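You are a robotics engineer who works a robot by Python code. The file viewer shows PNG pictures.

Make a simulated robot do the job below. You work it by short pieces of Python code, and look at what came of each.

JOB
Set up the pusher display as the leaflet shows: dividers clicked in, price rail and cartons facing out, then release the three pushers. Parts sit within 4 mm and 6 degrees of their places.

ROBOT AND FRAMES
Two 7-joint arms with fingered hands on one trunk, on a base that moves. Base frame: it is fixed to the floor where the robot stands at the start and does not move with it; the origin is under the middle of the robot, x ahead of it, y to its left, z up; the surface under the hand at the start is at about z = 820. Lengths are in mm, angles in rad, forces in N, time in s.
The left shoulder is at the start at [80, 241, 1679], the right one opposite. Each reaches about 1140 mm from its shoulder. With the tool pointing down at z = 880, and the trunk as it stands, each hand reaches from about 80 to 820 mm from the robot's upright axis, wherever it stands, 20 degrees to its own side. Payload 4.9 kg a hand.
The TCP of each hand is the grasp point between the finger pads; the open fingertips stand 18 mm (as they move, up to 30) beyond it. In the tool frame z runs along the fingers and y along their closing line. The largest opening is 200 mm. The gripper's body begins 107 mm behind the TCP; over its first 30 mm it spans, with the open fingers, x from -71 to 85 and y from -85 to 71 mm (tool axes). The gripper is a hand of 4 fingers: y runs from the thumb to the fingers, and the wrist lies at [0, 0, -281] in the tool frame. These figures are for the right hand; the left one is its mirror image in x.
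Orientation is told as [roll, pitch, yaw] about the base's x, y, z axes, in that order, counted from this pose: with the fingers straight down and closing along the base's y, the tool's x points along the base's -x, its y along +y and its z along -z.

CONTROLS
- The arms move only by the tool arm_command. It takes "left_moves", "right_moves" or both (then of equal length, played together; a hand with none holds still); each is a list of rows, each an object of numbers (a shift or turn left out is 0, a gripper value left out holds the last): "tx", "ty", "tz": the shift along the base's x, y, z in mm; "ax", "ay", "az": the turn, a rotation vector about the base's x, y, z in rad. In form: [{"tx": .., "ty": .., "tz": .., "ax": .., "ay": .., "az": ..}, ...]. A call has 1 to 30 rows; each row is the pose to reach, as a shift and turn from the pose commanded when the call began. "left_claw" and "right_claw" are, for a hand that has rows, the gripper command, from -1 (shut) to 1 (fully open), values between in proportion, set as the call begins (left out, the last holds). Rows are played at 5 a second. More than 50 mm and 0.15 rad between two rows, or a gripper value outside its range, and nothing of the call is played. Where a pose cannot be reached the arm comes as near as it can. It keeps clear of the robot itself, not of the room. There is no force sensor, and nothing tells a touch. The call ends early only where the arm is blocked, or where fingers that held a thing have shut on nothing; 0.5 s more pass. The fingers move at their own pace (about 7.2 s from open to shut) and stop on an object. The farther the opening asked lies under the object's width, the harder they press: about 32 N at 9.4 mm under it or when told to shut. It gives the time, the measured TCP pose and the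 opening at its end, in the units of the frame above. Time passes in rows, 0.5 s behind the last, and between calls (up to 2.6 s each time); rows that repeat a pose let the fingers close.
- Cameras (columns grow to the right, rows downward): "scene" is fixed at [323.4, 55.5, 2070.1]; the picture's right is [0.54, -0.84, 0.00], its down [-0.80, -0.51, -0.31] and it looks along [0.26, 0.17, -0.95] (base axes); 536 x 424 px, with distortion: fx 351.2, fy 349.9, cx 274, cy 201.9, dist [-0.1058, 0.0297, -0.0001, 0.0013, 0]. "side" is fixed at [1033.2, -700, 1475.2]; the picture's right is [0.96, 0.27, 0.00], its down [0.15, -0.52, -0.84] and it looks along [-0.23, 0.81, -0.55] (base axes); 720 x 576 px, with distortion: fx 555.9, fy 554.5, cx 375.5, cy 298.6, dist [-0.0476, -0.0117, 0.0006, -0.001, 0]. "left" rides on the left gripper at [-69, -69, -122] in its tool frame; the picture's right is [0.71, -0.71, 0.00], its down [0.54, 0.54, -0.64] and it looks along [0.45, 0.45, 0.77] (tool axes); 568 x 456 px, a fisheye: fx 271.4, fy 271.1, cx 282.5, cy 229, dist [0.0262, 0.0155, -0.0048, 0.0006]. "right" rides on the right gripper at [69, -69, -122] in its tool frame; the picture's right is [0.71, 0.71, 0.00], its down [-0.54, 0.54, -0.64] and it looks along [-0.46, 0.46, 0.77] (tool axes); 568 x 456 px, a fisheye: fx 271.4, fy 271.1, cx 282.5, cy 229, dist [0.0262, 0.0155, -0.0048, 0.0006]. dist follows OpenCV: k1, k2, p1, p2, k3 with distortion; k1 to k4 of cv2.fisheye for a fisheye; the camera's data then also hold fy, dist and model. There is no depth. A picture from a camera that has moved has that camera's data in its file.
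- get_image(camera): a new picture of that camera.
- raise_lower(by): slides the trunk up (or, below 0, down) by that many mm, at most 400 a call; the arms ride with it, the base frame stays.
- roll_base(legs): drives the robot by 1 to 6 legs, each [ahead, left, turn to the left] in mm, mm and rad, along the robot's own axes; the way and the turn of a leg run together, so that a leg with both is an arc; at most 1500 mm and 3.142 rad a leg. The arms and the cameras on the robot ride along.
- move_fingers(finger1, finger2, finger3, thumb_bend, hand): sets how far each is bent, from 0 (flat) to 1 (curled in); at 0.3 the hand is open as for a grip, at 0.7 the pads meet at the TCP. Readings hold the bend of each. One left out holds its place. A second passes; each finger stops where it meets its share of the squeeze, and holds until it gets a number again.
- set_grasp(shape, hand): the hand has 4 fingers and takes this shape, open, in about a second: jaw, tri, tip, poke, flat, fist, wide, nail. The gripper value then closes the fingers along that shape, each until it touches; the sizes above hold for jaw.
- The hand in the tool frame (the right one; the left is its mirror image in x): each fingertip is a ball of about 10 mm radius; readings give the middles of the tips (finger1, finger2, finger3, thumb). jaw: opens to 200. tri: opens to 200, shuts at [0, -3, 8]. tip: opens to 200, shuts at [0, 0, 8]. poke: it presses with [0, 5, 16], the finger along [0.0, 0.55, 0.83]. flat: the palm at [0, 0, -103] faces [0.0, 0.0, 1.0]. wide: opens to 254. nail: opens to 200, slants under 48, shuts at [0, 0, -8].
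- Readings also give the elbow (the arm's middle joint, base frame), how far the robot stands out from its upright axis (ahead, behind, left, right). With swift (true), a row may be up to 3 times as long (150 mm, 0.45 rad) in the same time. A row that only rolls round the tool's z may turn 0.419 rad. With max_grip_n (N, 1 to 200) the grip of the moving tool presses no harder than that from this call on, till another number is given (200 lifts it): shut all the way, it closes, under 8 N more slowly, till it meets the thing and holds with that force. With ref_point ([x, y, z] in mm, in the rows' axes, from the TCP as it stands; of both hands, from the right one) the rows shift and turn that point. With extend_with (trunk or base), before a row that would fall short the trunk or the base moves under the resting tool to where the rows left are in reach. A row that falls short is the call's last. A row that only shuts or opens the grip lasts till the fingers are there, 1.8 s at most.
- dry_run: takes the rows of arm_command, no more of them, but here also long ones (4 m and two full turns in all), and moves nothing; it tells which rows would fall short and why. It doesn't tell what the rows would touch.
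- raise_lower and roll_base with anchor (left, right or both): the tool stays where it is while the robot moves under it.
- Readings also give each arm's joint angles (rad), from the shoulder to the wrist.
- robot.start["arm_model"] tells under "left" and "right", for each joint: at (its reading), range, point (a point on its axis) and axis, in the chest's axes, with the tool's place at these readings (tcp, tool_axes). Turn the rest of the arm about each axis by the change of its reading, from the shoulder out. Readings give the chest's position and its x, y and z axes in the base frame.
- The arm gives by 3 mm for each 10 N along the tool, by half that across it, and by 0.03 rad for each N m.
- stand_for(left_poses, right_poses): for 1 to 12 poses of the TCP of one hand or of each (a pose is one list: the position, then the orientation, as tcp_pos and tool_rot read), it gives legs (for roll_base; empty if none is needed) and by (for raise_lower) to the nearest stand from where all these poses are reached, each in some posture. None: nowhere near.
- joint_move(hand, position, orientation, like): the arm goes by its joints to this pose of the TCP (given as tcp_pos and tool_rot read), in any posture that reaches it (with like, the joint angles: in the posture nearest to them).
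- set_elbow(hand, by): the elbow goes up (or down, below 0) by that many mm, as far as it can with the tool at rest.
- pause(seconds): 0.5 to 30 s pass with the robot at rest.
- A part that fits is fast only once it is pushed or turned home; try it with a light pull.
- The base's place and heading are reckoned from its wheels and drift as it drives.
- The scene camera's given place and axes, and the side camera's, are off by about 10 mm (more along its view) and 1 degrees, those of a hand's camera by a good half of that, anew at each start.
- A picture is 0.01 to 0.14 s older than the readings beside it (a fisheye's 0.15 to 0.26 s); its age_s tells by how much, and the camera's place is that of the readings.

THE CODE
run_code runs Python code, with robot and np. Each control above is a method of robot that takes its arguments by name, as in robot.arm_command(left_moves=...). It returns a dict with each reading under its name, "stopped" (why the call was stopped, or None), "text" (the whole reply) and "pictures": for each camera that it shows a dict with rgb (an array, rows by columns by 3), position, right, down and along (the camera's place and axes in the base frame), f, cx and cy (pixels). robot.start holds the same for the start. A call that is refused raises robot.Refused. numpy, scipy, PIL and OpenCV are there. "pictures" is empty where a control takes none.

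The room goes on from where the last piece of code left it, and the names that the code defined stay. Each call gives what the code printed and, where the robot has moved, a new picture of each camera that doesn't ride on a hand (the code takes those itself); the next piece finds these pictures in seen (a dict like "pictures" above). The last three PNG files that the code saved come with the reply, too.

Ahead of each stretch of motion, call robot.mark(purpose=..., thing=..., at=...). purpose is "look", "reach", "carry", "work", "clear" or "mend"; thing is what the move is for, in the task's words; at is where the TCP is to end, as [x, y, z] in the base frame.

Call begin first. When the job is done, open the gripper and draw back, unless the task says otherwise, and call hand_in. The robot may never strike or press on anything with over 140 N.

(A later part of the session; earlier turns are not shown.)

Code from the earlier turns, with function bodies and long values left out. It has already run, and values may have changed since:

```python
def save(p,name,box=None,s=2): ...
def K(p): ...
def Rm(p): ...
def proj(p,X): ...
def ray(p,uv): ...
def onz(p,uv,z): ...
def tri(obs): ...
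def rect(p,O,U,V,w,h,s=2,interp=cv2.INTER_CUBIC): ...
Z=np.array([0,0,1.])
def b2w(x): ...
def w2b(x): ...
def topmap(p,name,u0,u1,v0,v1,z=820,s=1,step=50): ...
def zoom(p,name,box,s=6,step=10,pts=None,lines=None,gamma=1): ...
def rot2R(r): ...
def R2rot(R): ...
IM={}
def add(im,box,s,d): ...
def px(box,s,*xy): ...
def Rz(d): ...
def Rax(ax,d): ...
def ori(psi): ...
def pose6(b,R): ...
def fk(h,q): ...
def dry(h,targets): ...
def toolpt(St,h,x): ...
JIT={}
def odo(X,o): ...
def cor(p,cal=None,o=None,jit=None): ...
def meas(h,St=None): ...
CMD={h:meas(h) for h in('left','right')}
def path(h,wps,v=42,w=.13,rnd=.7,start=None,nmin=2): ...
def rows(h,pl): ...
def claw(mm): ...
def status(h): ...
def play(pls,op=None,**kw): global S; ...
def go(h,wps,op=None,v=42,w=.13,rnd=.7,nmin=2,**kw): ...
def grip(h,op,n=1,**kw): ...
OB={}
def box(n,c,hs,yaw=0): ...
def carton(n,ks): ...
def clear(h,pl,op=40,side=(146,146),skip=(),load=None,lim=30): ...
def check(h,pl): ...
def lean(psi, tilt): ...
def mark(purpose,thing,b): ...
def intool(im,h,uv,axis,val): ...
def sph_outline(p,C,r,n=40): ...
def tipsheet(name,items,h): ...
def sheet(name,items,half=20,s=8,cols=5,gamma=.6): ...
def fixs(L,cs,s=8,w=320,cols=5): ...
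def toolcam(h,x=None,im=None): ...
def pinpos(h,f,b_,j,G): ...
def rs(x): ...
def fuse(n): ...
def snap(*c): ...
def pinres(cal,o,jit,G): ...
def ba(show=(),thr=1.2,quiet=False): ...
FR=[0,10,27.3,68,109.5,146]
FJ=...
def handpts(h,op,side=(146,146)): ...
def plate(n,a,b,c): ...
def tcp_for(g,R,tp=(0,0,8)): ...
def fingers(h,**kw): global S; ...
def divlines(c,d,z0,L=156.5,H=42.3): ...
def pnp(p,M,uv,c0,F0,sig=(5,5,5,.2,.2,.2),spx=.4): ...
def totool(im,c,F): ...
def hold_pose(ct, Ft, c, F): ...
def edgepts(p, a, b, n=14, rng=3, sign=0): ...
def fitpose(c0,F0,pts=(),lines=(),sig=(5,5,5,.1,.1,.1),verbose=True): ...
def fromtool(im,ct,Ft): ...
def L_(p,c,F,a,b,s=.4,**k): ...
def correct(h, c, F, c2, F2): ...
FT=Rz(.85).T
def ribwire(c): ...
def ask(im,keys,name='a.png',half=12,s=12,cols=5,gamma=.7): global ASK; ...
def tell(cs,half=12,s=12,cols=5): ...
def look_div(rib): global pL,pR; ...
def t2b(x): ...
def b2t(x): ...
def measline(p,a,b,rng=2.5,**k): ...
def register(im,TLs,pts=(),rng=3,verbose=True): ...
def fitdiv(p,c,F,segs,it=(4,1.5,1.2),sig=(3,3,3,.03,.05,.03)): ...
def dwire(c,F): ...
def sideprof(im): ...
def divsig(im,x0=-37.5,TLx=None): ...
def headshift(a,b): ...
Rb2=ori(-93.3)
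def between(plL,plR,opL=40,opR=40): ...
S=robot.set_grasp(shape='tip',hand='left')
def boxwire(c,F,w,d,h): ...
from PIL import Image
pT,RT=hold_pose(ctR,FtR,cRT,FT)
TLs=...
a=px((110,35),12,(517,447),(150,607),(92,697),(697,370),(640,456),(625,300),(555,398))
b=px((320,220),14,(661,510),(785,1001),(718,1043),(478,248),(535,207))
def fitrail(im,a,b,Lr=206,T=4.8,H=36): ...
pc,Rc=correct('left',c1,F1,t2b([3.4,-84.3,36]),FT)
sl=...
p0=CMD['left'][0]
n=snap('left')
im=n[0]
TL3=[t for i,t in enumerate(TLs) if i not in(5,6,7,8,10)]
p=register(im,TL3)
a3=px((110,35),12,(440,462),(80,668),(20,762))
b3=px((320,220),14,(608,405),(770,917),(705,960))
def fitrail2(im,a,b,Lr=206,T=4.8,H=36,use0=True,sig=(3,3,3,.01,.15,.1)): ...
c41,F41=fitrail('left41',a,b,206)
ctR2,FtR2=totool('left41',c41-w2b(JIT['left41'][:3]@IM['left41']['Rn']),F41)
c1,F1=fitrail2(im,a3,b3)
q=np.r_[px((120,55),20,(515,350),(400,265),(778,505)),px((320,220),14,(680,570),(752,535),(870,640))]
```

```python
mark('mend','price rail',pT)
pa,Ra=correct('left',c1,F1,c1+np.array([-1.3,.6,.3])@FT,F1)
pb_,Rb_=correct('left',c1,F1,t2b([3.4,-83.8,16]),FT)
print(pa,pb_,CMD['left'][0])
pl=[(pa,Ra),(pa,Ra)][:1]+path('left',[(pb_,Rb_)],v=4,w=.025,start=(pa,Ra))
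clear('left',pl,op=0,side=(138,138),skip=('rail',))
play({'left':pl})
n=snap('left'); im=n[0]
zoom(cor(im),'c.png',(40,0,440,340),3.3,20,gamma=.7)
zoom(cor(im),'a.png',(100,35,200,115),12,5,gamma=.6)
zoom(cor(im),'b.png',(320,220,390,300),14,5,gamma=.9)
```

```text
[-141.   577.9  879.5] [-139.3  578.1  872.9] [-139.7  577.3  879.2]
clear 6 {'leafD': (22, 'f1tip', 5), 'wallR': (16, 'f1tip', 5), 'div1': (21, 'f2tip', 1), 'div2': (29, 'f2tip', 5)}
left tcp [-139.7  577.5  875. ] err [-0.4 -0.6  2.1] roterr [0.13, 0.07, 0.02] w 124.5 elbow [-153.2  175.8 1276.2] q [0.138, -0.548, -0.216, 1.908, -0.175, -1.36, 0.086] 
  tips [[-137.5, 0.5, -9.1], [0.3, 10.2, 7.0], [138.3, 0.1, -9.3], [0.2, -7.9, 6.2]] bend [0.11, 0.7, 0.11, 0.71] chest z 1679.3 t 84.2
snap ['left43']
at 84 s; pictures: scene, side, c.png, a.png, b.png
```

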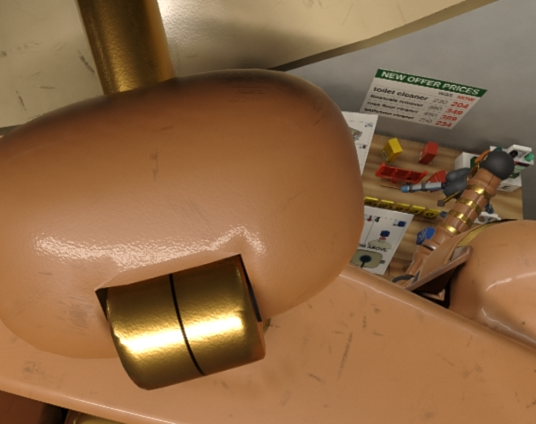

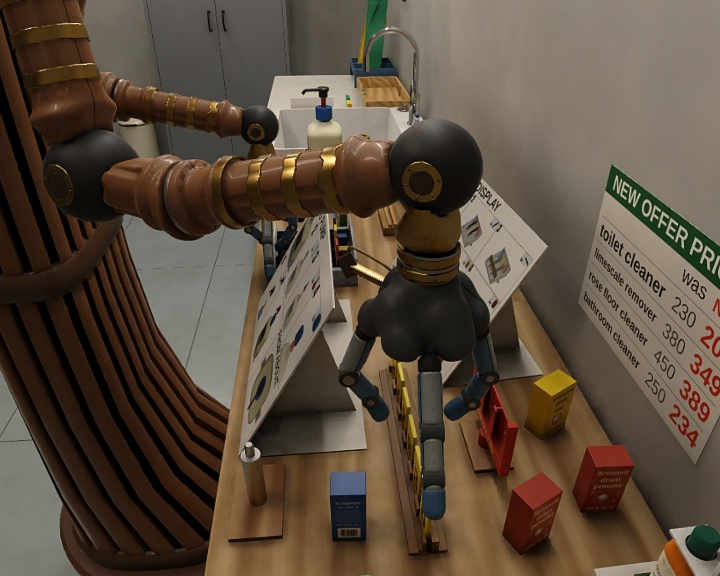

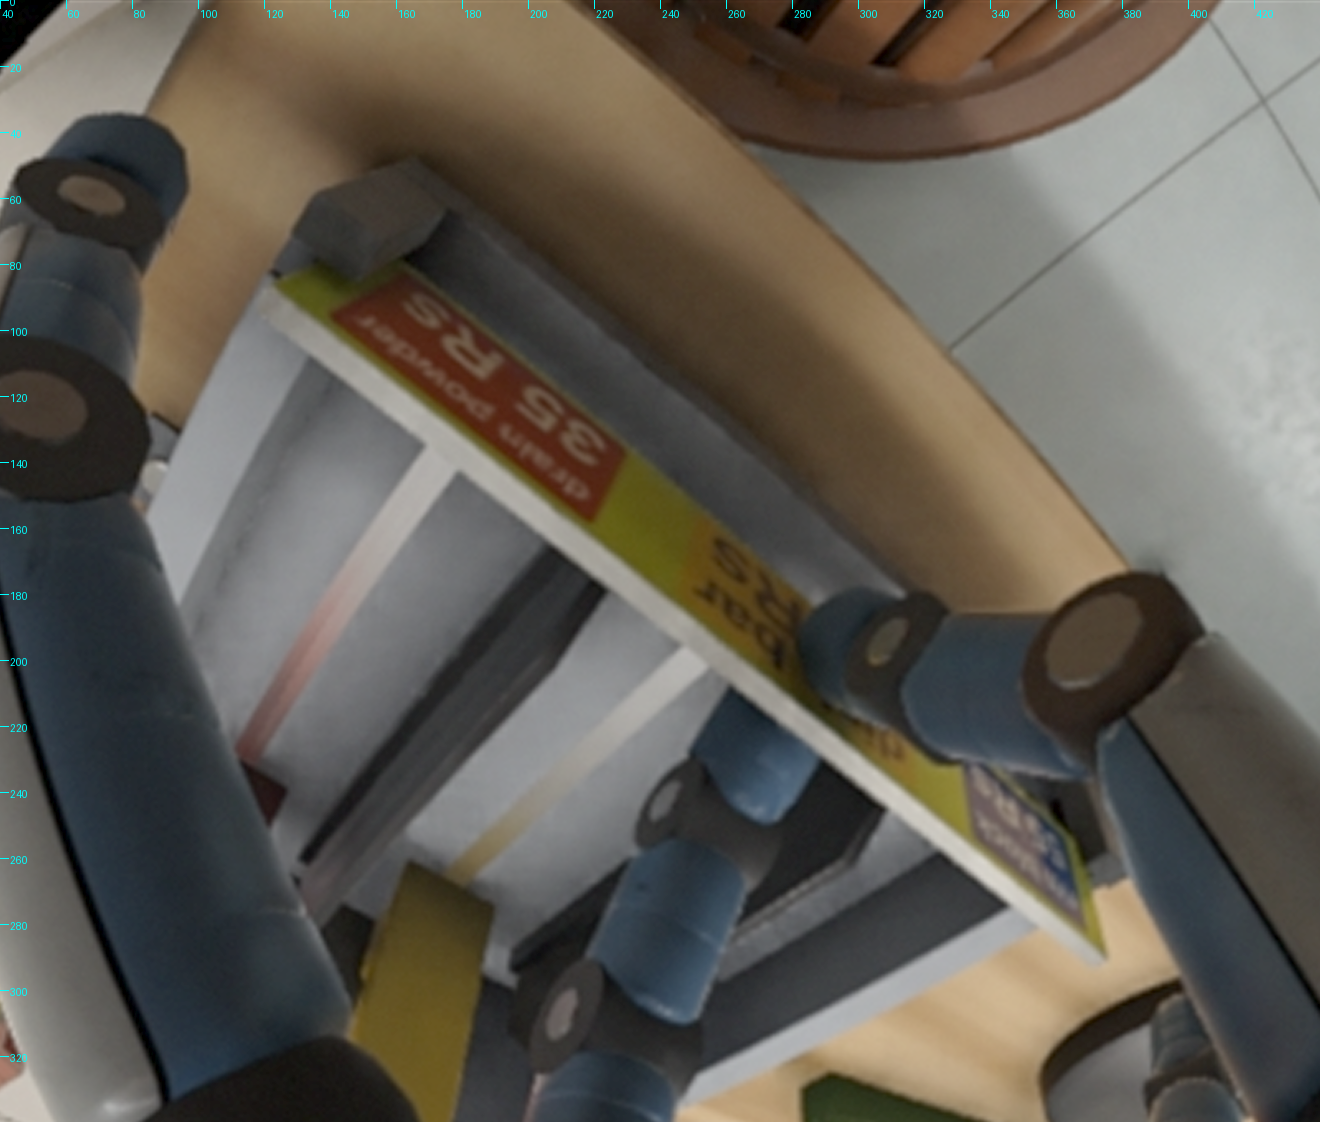

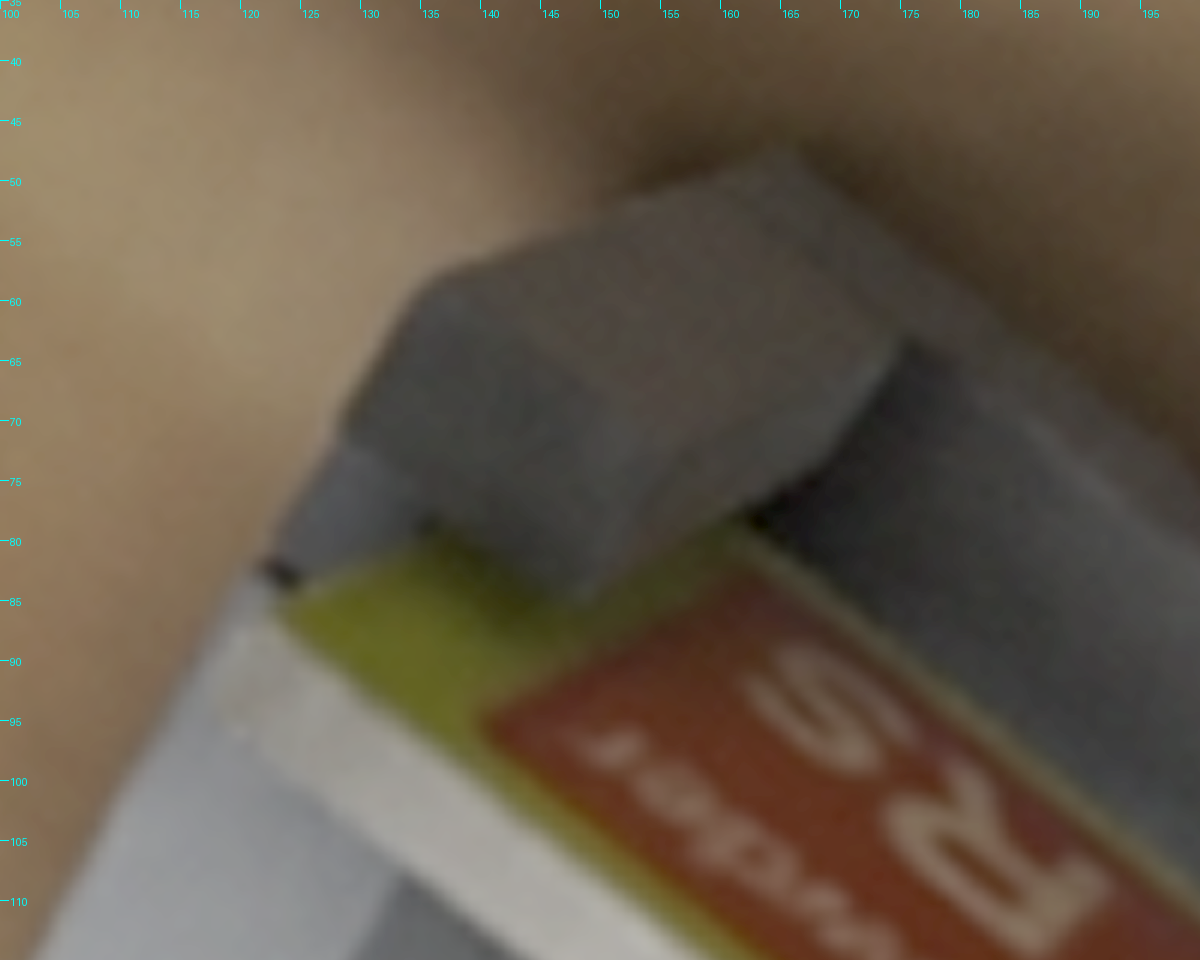

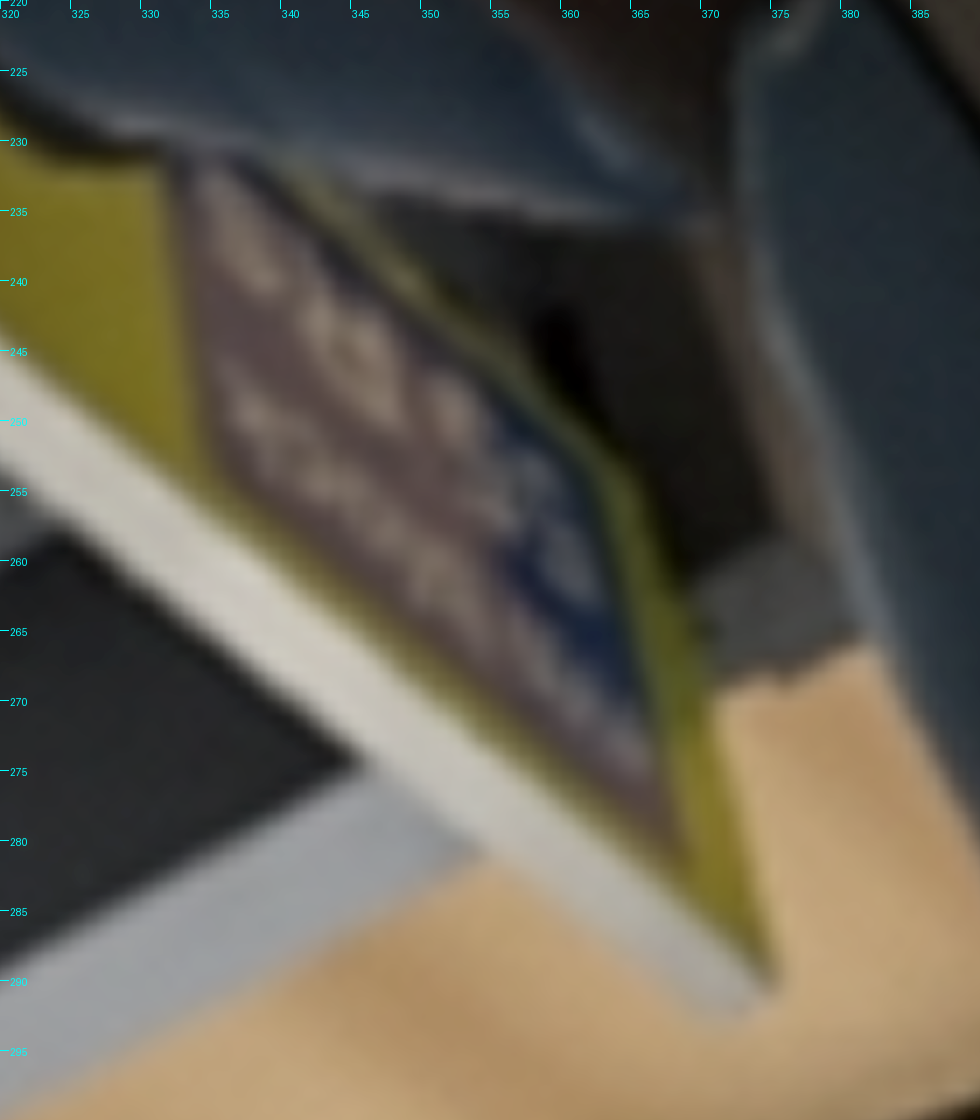

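```python
mark('work','price rail',pc+[-.7,.3,-40])
go('left',[(pc+[-.7,.3,-29],Rc),(pc+[-.7,.3,-41],Rc)],v=5,w=.03,rnd=0)
n=snap('left'); im=n[0]
p=register(im,[TLs[i] for i in(0,1,2,3,4,11,12)])
zoom(p,'c.png',(40,0,440,340),3.3,20,gamma=.7,lines=boxwire(t2b([3.4,-84.2,0]),FT,206,4.8,36))
zoom(p,'a.png',(100,35,200,115),12,5,gamma=.6)
zoom(p,'b.png',(320,220,390,300),14,5,gamma=.9)
```

```text
left tcp [-139.9  576.4  858.1] err [ 0.6 -1.2  5.9] roterr [0.13, 0.02, 0.19] w 124.5 elbow [-153.5  177.2 1277. ] q [0.141, -0.545, -0.169, 1.871, -0.079, -1.307, 0.026] 
  tips [[-137.5, 0.5, -9.1], [-0.3, 9.0, 6.9], [138.3, 0.1, -9.3], [0.2, -7.9, 6.2]] bend [0.11, 0.7, 0.11, 0.71] chest z 1678.5 t 85.8
snap ['left44']
reg left44 [-0.5  0.3 -0.5] [-0.01, 0.1, -0.04] [3.6 1.1 2.  1.4 1.  3.7 0.3]
at 86 s; pictures: scene, side, c.png, a.png, b.png
```

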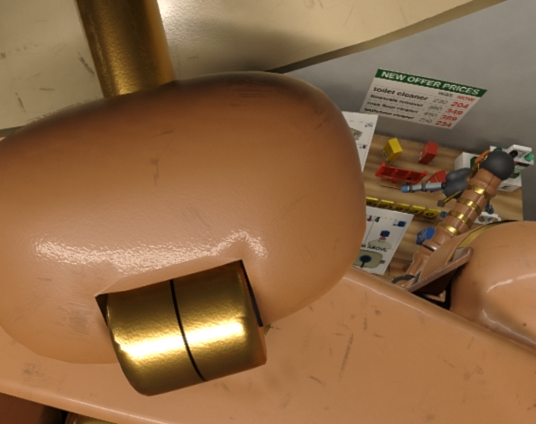

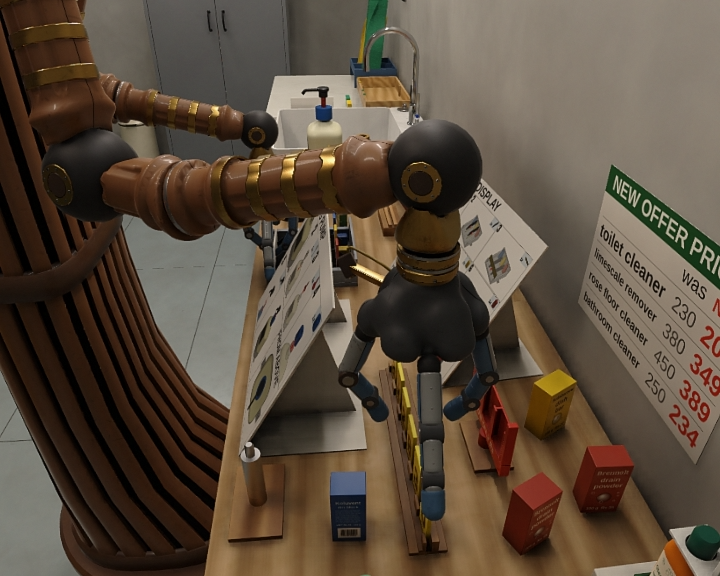

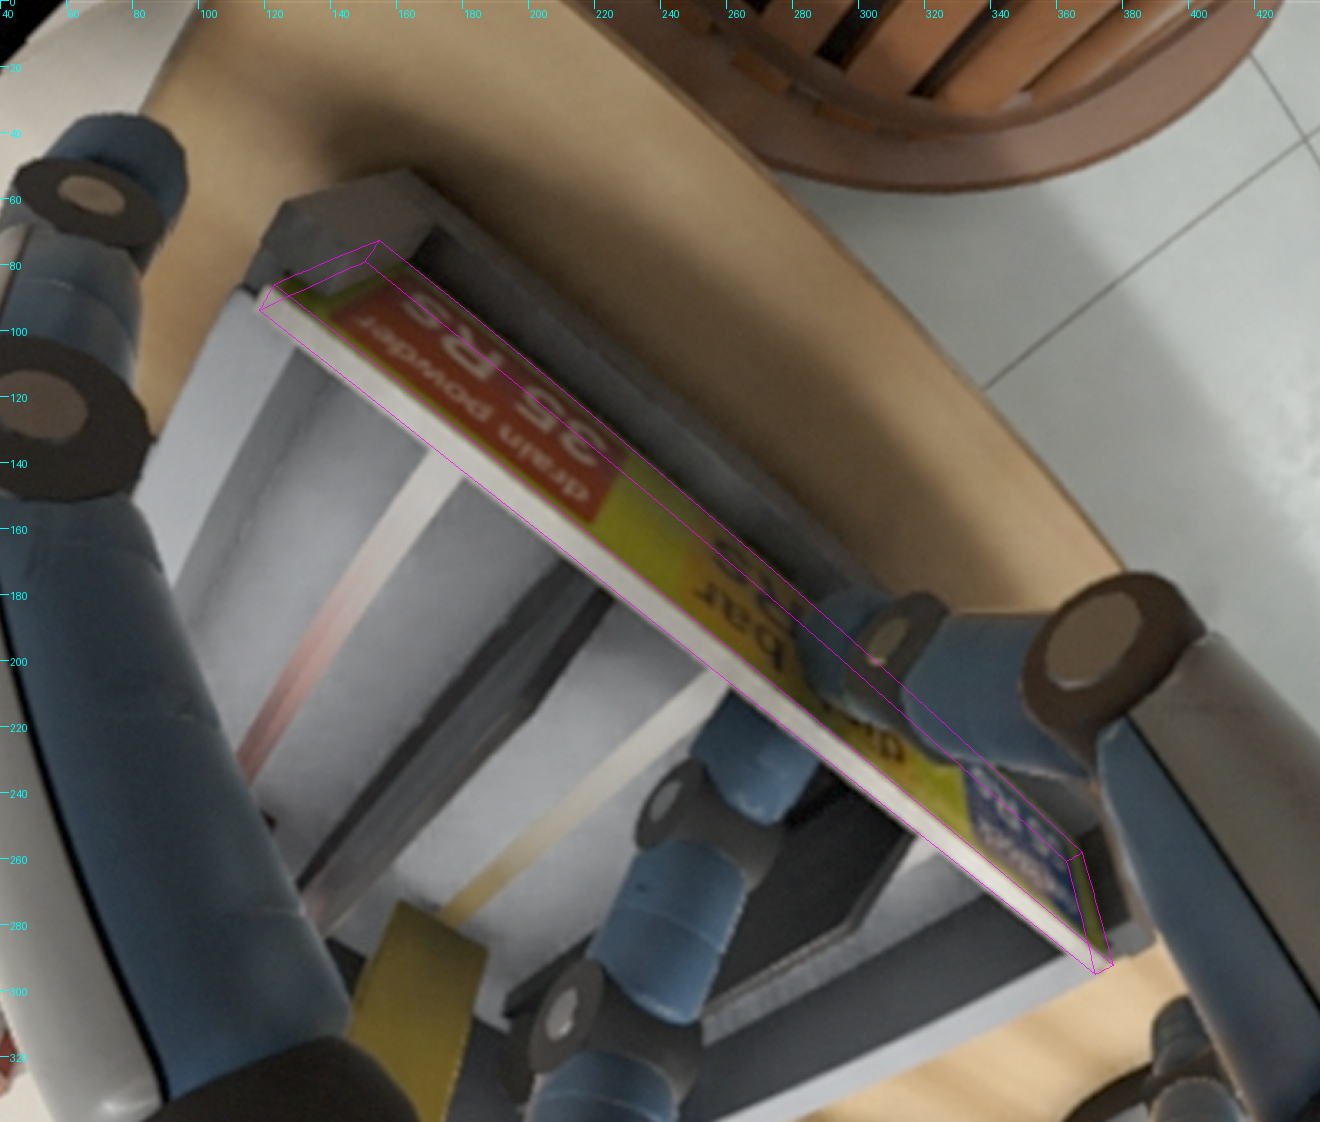

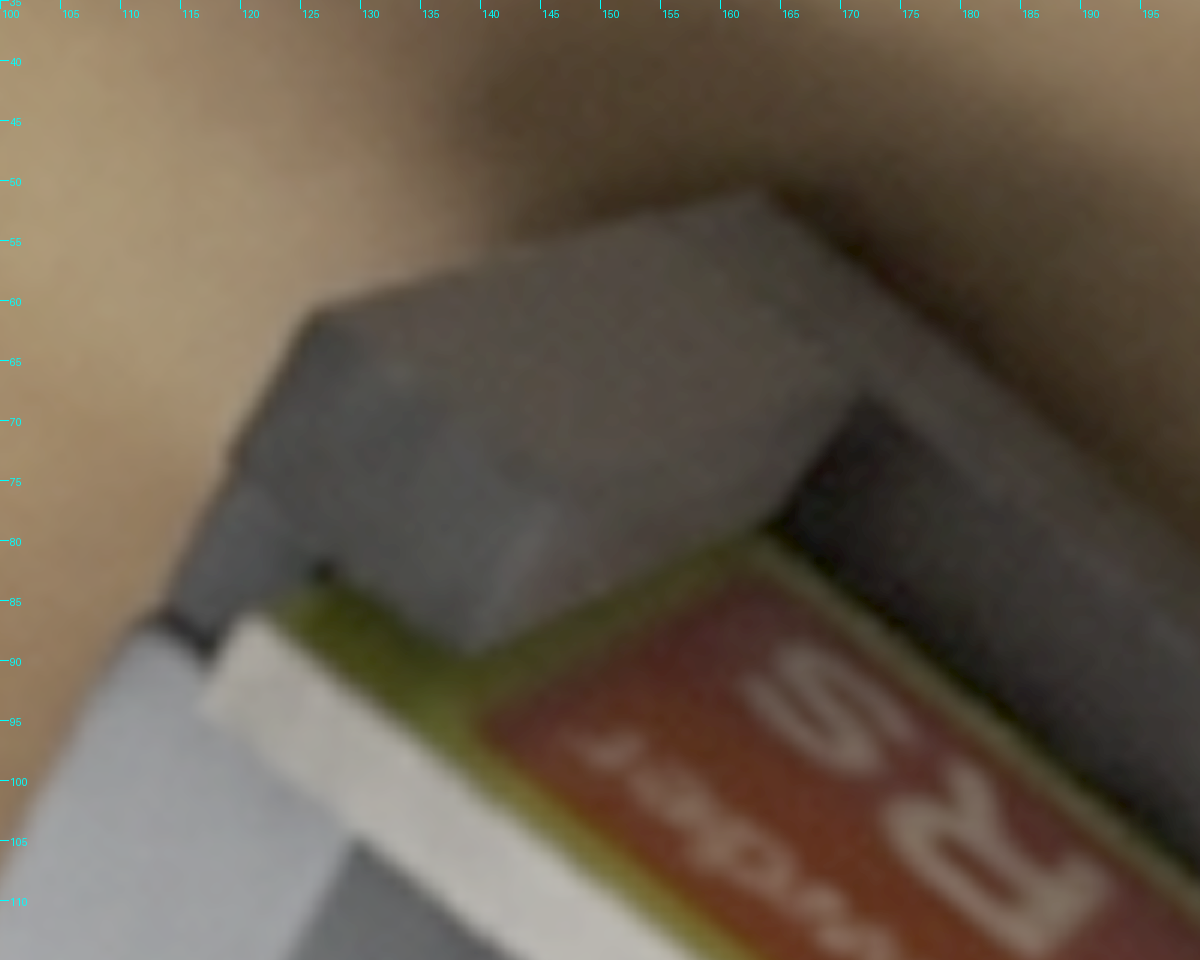

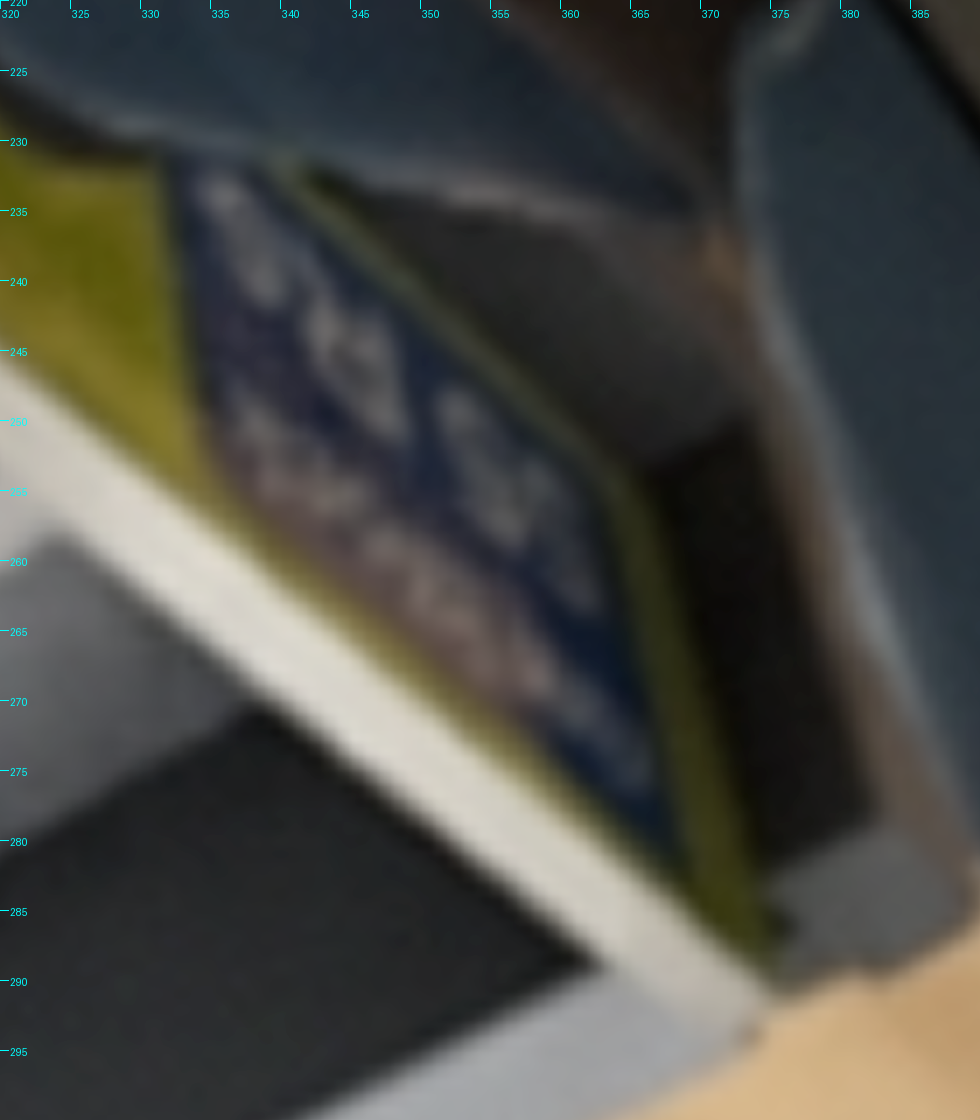

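```python
def handpts(h,op,side=(146,146)):
    m=1 if h=='right' else -1; L=[]
    o2=op if isinstance(op,tuple) else ((-1,-1) if op<0 else (op/2+10,op/2+10))
    for nm,d,r in[('f1',(m,0),side[0]),('f2',(0,1),o2[0]),('f3',(-m,0),side[1]),('th',(0,-1),o2[1])]:
        d=np.array([*d,0.]); L.append(('lobe',d*48+[0,0,-124],23))
        j=np.array([np.interp(r,FR,FJ[:,k]) for k in range(6)]).reshape(3,2) if r>0 else np.array([[57,-45],[57,-8],[57,19.]])
        j=np.r_[[[57,-122]],j]; j=j[:,:1]*d+j[:,1:]*Z
        for t in np.linspace(0,1,9)[1:]: L.append((nm+'a',j[0]+(j[1]-j[0])*t,13 if t==1 else 12))
        for t in np.linspace(0,1,9)[1:]: L.append((nm+'b',j[1]+(j[2]-j[1])*t,11))
        for t in np.linspace(0,1,9)[1:]: L.append((nm+'tip',j[2]+(j[3]-j[2])*t,10))
    L+=[('body',[0,0,-140],42)]+[('neck',[0,0,z],36) for z in(-175,-200,-230)]+[('wrist',[0,0,-281],52),('cam',[73*m,-73,-131],21),('cam',[55*m,-55,-145],18)]
    return [l[0] for l in L],np.array([l[1] for l in L],float),np.array([l[2] for l in L],float)
print(np.c_[FR,FJ][::max(1,len(FR)//14)])
print([j['range'] for j in robot.start['arm_model']['left']['joints']] if 'joints' in robot.start['arm_model']['left'] else robot.start['arm_model']['left'])
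box('rail',t2b([3.4,-84.2,18]),[103,2.4,18],.85)
CW={'b':43,'y':58,'r':50}; CD=35; CH=93.3; ZT=817.5
CA={'b1':([-642.5,927.7],99.0),'b2':([582.5,718.6],-93.3),'y1':([-593.2,692.6],198.9),'y2':([423,1040.5],120.),'r1':([569.8,1062],87.4),'r2':([613.5,948.8],117.)}
CP={k:(np.r_[v[0],ZT],Rz(v[1]).T) for k,v in CA.items()}   # front = -F[1]
print({k:-v[1][1] for k,v in CP.items()})
p0=CMD['left'][0]; st=(p0+[0,0,5],Rc)
plL=path('left',[(p0+[0,0,60],None),([-200,620,1010],ori(-75)),([-560,880,1075],ori(5)),([-642.5,927.7,1065],ori(9))],start=st,v=46)
plR=path('right',[([582.5,735,1062],None)],nmin=6)
clear('left',plL,op=25); check('left',plL); clear('right',plR,op=62)
clear('left',[(np.array([-642.5,927.7,z]),ori(9)) for z in (1000,955,930,905)],op=-1,side=(-1,-1))
clear('right',[(np.array([582.5,735,z]),Rb2) for z in (1000,952)]+[(np.array([582.5,718.6,905]),Rb2)],op=-1,side=(110,-1))
```

```text
[[  0.   58.  -43.   20.  -13.    0.    6. ]
 [ 10.   61.  -44.   27.  -12.5  10.    8. ]
 [ 27.3  67.1 -44.7  40.7 -12.3  27.3   8.2]
 [ 68.   82.  -50.   75.  -12.   68.   12. ]
 [109.5  93.3 -55.4 107.  -16.  109.5   8. ]
 [146.  101.  -62.3 127.  -30.  146.  -12.5]]
{'at': [0.3927, 0.43878, 0.26599, 1.58266, -0.12165, -2.00207, 0.88506], 'range': [[-1.8675, 1.8675], [-1.15192, 2.16421], [-2.56563, 2.56563], [0.03491, 2.56563], [-2.86234, 2.86234], [-2.00713, 2.00713], [-3.00197, 3.00197]], 'point': [[72.3, 238.4, 111.1], [72.8, 238.6, 0.8], [125.9, 260.5, -120.4], [279.2, 335.7, -386.0], [388.4, 418.6, -367.2], [584.9, 579.9, -248.0], [585.4, 580.0, -318.0]], 'axis': [[-0.0043, -0.0014, 1.0], [0.3826, -0.9239, 0.0003], [-0.3964, -0.1638, 0.9034], [0.5885, -0.8005, 0.1131], [-0.6999, -0.5745, -0.4244], [0.6333, -0.7739, 0.0033], [-0.0075, -0.002, 1.0]], 'slides': [False, False,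 False, False, False, False, False], 'tcp': [587.0, 580.5, -528.7], 'tool_axes': [[-1.0, 0.0, -0.0075], [0.0, 1.0, 0.002], [0.0075, 0.002, -1.0]]}
{'b1': array([ 1. ,  0.2, -0. ]), 'b2': array([-1. ,  0.1, -0. ]), 'y1': array([-0.3,  0.9, -0. ]), 'y2': array([ 0.9,  0.5, -0. ]), 'r1': array([ 1., -0., -0.]), 'r2': array([ 0.9,  0.5, -0. ])}
clear 19 {'leafD': (18, 'f1tip', 0), 'rail': (10, 'thtip', 0), 'div1': (20, 'f2tip', 0)}
every row is in reach
clear 6 {'leafD': (20, 'f1tip', 5)}
clear 4 {'funnel': (16, 'f3a', 3), 'b1': (25, 'f1b', 3), 'bin': (21, 'thtip', 3)}
clear 3 {'b2': (16, 'thtip', 1), 'tiles': (23, 'f2tip', 2)}
at 86 s; pictures: scene, side
```

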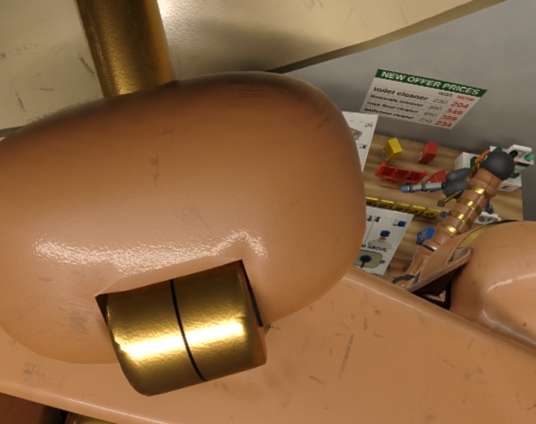

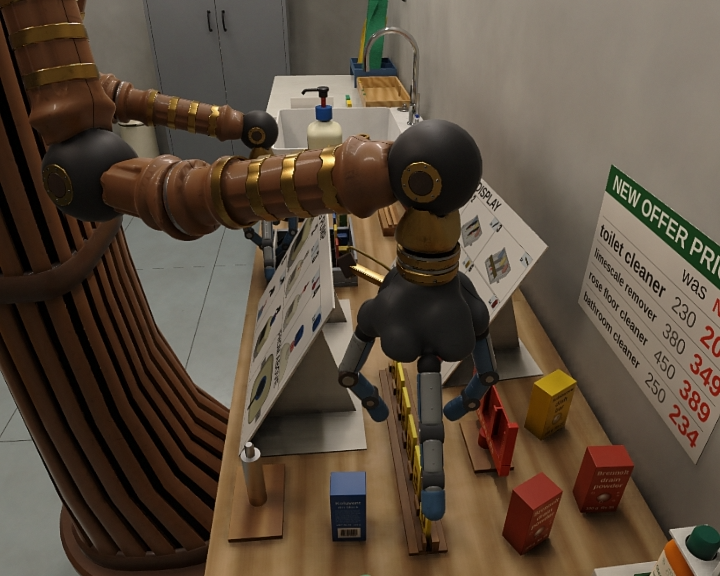

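```python
mark('clear','price rail',st[0])
play({'left':[(p0+[0,0,3],Rc),(p0+[0,0,4],Rc),st]},{'left':30})
tp=np.array(S['left_fingertips']); print(tp)
mark('reach','blue cartons',plL[-1][0])
plR=path('right',[([582.5,730,1065],None)],nmin=len(plL))
play({'left':plL,'right':plR})
n=snap('left','right','side')
zoom(cor(n[0]),'a.png',(0,0,568,456),2.3,50,lines=boxwire(*CP['b1'],43,35,CH)+boxwire(*CP['y1'],58,35,CH))
zoom(cor(n[1]),'b.png',(0,0,568,456),2.3,50,lines=boxwire(*CP['b2'],43,35,CH))
```

```text
left tcp [-141.1  575.9  857.6] err [-0.7 -1.7  0.4] roterr [0.02, 0.02, 0.19] w 26.3 elbow [-155.1  176.2 1277.2] q [0.141, -0.546, -0.171, 1.871, -0.08, -1.309, 0.028] 
  tips [[-141.0, 0.5, -9.4], [-0.3, 21.2, 6.9], [141.1, 0.2, -10.7], [0.1, -22.0, 8.2]] bend [0.0, 0.66, 0.0, 0.65] chest z 1679.5 t 86.9
[[-141.     0.5   -9.4]
 [  -0.3   21.2    6.9]
 [ 141.1    0.2  -10.7]
 [   0.1  -22.     8.2]]
left tcp [-645.3  925.3 1066. ] err [-2.8 -2.4  1. ] roterr [-0.24, 0.08, -0.09] w 30.3 elbow [-359.   616.5 1345.7] q [0.553, 0.646, 0.23, 1.047, -0.138, -1.676, 0.958] 
  tips [[-146.2, -0.4, -12.6], [-0.5, 25.5, 7.6], [146.2, -0.3, -13.6], [-0.2, -25.2, 8.0]] bend [0.0, 0.64, 0.0, 0.64] chest z 1679.5 t 91.9
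right tcp [ 581.2  729.8 1064.3] err [-1.3 -0.2 -0.7] roterr [-0.29, -0.1, -0.23] w 62.3 elbow [ 336.   410.8 1233.6] q [1.433, 0.04, -0.745, 1.918, 0.026, -1.946, -0.602] 
  tips [[146.1, 0.4, -12.7], [0.3, 40.2, 8.6], [-145.8, 0.2, -13.2], [-0.3, -41.1, 8.7]] bend [0.0, 0.58, 0.0, 0.58] chest z 1679.5 t 91.9
snap ['left45', 'right45', 'side45']
at 92 s; pictures: scene, side, a.png, b.png
```

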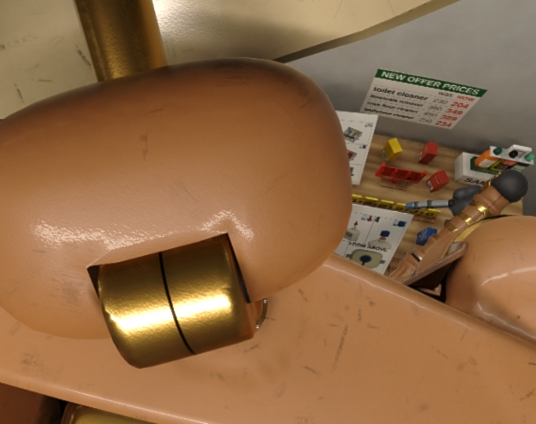

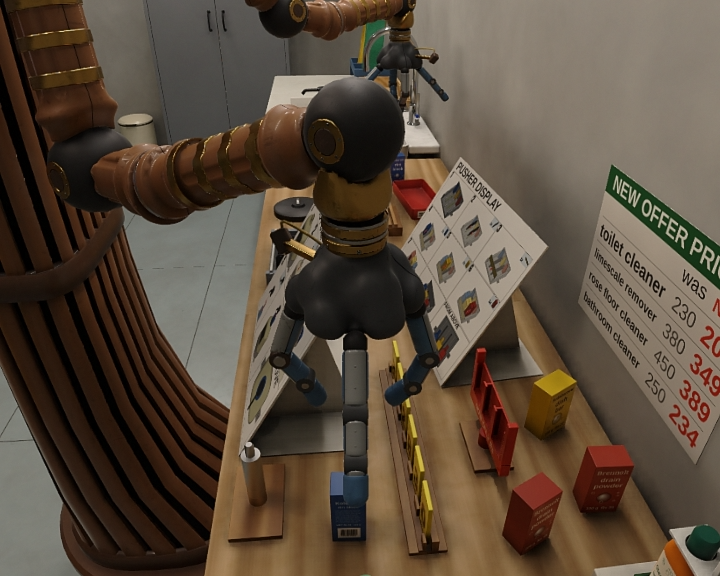

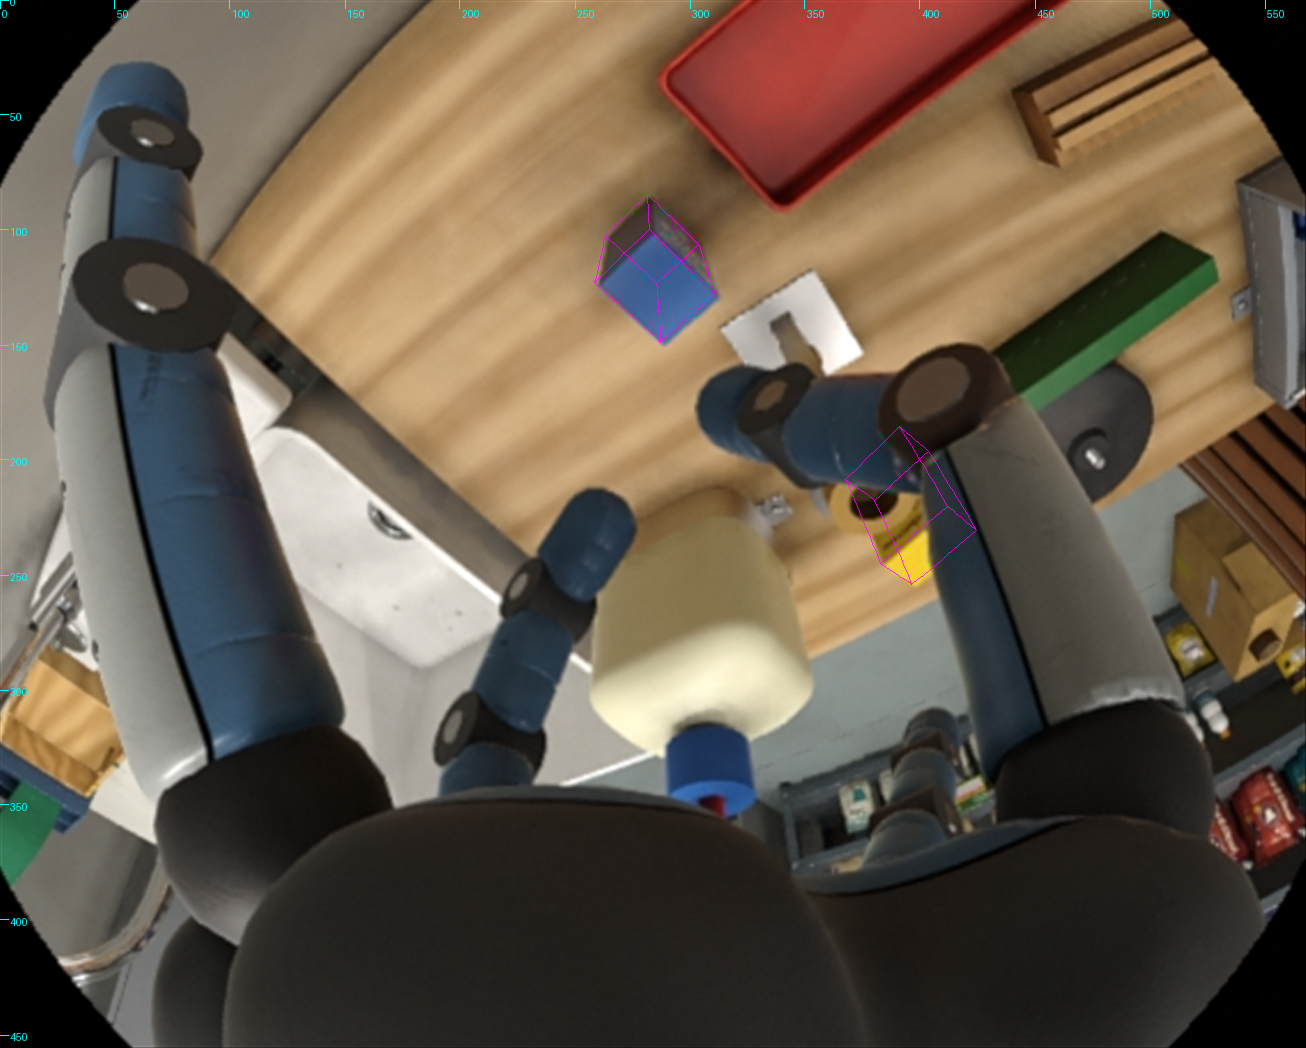

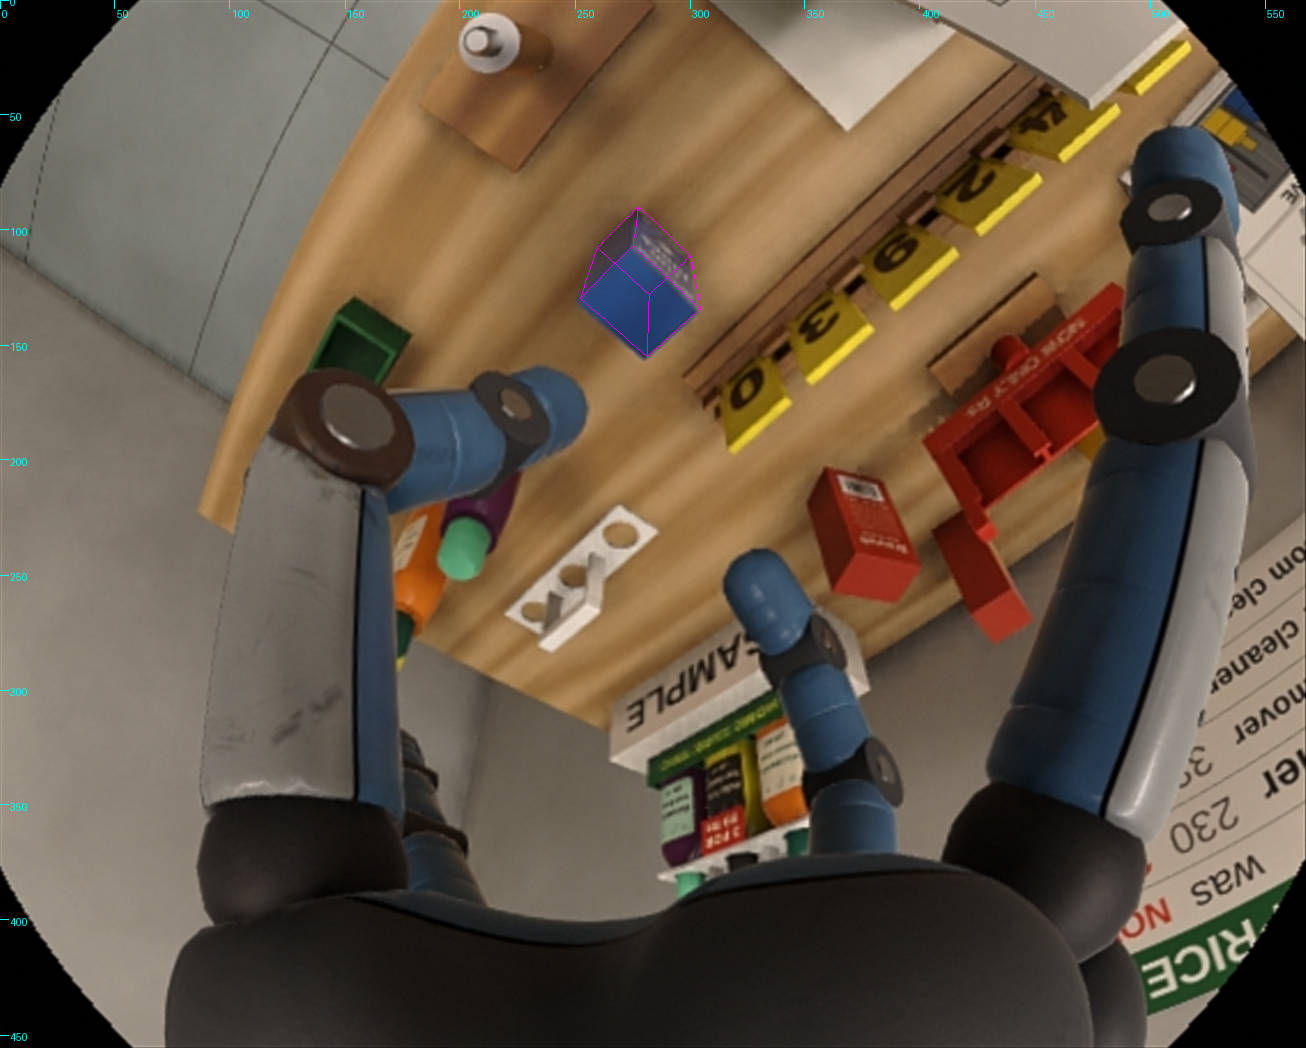

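```python
def ring(c,r,n=16): 
    P_=[b2w(np.array(c)+r*np.array([np.cos(t),np.sin(t),0])) for t in np.linspace(0,2*np.pi,n+1)]; return list(zip(P_[:-1],P_[1:]))
def obw(k):
    oc,A,hs=OB[k]; return boxwire(oc-A[2]*hs[2],A,*(2*hs))
zoom(cor('left45'),'a.png',(230,70,450,370),4,20,lines=ring([-606,820,982],27)+obw('bottle')+obw('pump'),gamma=.7)
def face(im,k,side=-1,s=6):
    c,F=CP[k]; w=CW[k[0]]
    return rect(cor(im),b2w(c+np.array([side*w/2,side*17.5,CH])@F),b2w(-side*F[0]),b2w(-F[2]),w,CH,s)
Image.fromarray((255*(np.concatenate([face('left45','b1'),face('right45','b2'),face('side45','b1'),face('side39','b2',1),face('left37','b1')],1)/255)**.6).astype(np.uint8)).save('b.png')
```

```text
at 92 s; pictures: a.png, b.png
```

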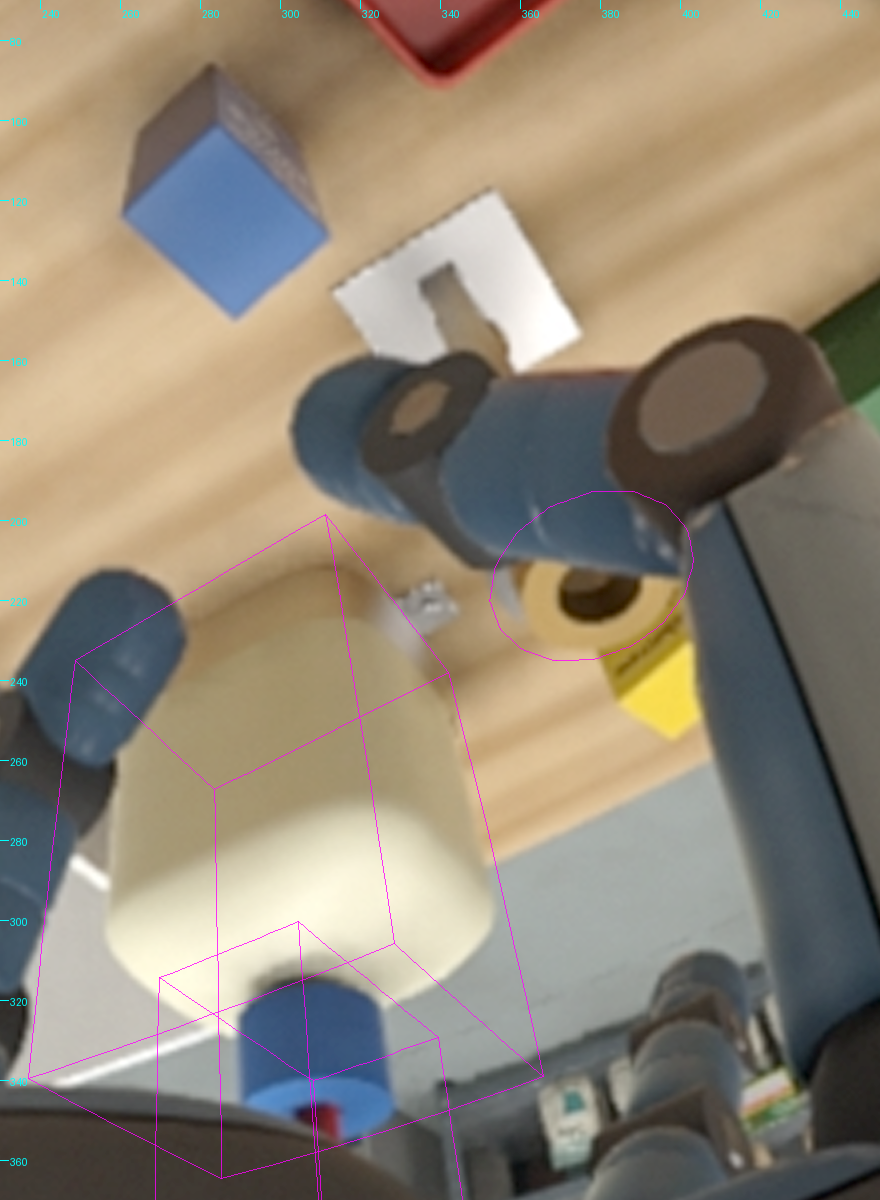

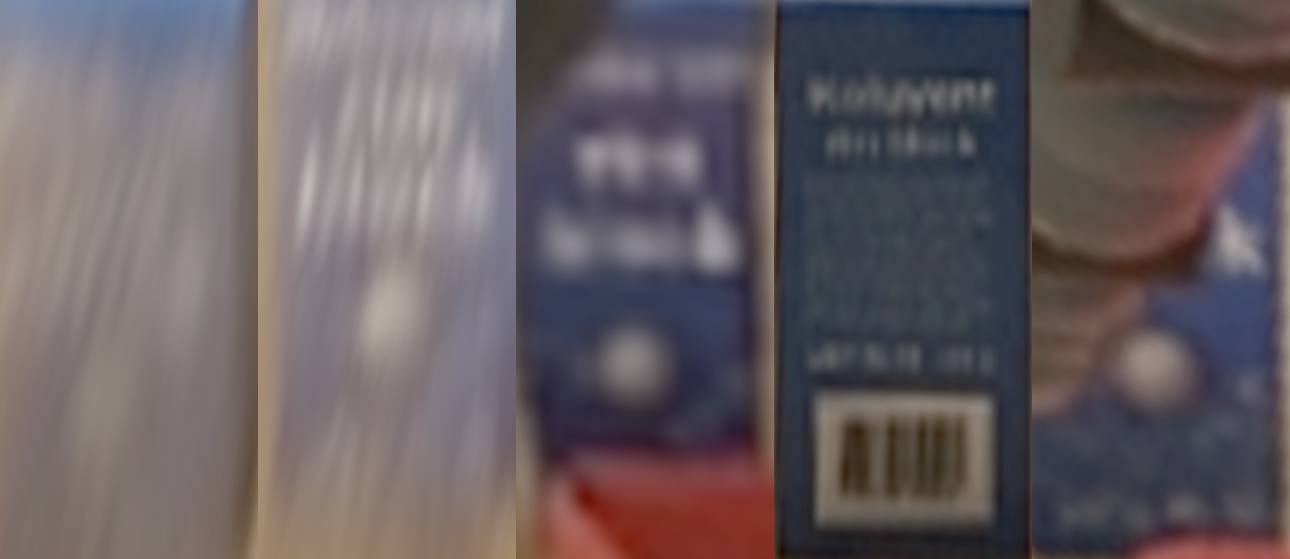

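```python
mark('reach','blue cartons',[-642.5,927.7,905])
S=robot.set_grasp(shape='flat',hand='left'); status('left')
fingers('right',finger1=.3,finger3=.54)
tl=np.array(S['left_fingertips']); tr=np.array(S['right_fingertips'])
if np.hypot(tl[:,0],tl[:,1]).max()<64 and abs(tr[0,0])<116 and abs(tr[2,0])<100:
    S=robot.raise_lower(by=-110); print(S['stopped'])
    for h in CMD: CMD[h]=(CMD[h][0]+[0,0,-110],CMD[h][1]); status(h)
n=snap('left','right','side')
zoom(cor(n[0]),'a.png',(0,0,568,456),2.3,50,lines=boxwire(*CP['b1'],43,35,CH)+ring([-606,820,982],27))
zoom(cor(n[1]),'b.png',(0,0,568,456),2.3,50,lines=boxwire(*CP['b2'],43,35,CH))
```

```text
left tcp [-645.4  925.4 1065.9] err [-2.9 -2.3  0.9] roterr [-0.23, -0.04, -0.09] w 0.2 elbow [-359.   616.5 1345.7] q [0.553, 0.646, 0.23, 1.045, -0.138, -1.676, 0.958] 
  tips [[-36.0, 5.2, 19.0], [1.2, 33.9, 19.2], [35.3, 4.0, 18.6], [-0.5, 24.4, -6.9]] bend [0.56, 0.57, 0.56, 0.78] chest z 1679.5 t 92.8
right tcp [ 581.4  730.2 1064.2] err [-1.1  0.2 -0.8] roterr [-0.29, -0.1, -0.23] w 103.3 elbow [ 335.3  410.9 1233.5] q [1.431, 0.042, -0.745, 1.916, 0.028, -1.946, -0.6] 
  tips [[110.8, 0.2, 7.9], [0.3, 40.2, 8.6], [-94.2, -0.3, 13.8], [-0.3, -41.1, 8.7]] bend [0.29, 0.58, 0.36, 0.58] chest z 1679.5 t 94.1
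None
left tcp [-644.8  926.1  955.5] err [-2.3 -1.6  0.5] roterr [-0.24, 0.08, -0.15] w 0.2 elbow [-361.3  618.1 1237.3] q [0.565, 0.644, 0.206, 1.045, -0.124, -1.676, 0.967] 
  tips [[-32.5, 5.3, 19.2], [1.4, 36.5, 20.1], [32.3, 3.5, 19.1], [0.0, 27.3, -8.9]] bend [0.57, 0.56, 0.57, 0.76] chest z 1568.3 t 96.0
right tcp [582.6 729.5 954.5] err [ 0.1 -0.5 -0.5] roterr [-0.29, -0.1, -0.23] w 102.7 elbow [ 334.1  413.2 1125.2] q [1.419, 0.042, -0.731, 1.916, 0.026, -1.946, -0.602] 
  tips [[110.3, -0.1, 7.7], [0.3, 40.2, 8.6], [-49.3, 0.0, 7.4], [-0.3, -41.1, 8.7]] bend [0.3, 0.58, 0.54, 0.58] chest z 1568.3 t 96.0
snap ['left46', 'right46', 'side46']
at 96 s; pictures: scene, side, a.png, b.png
```

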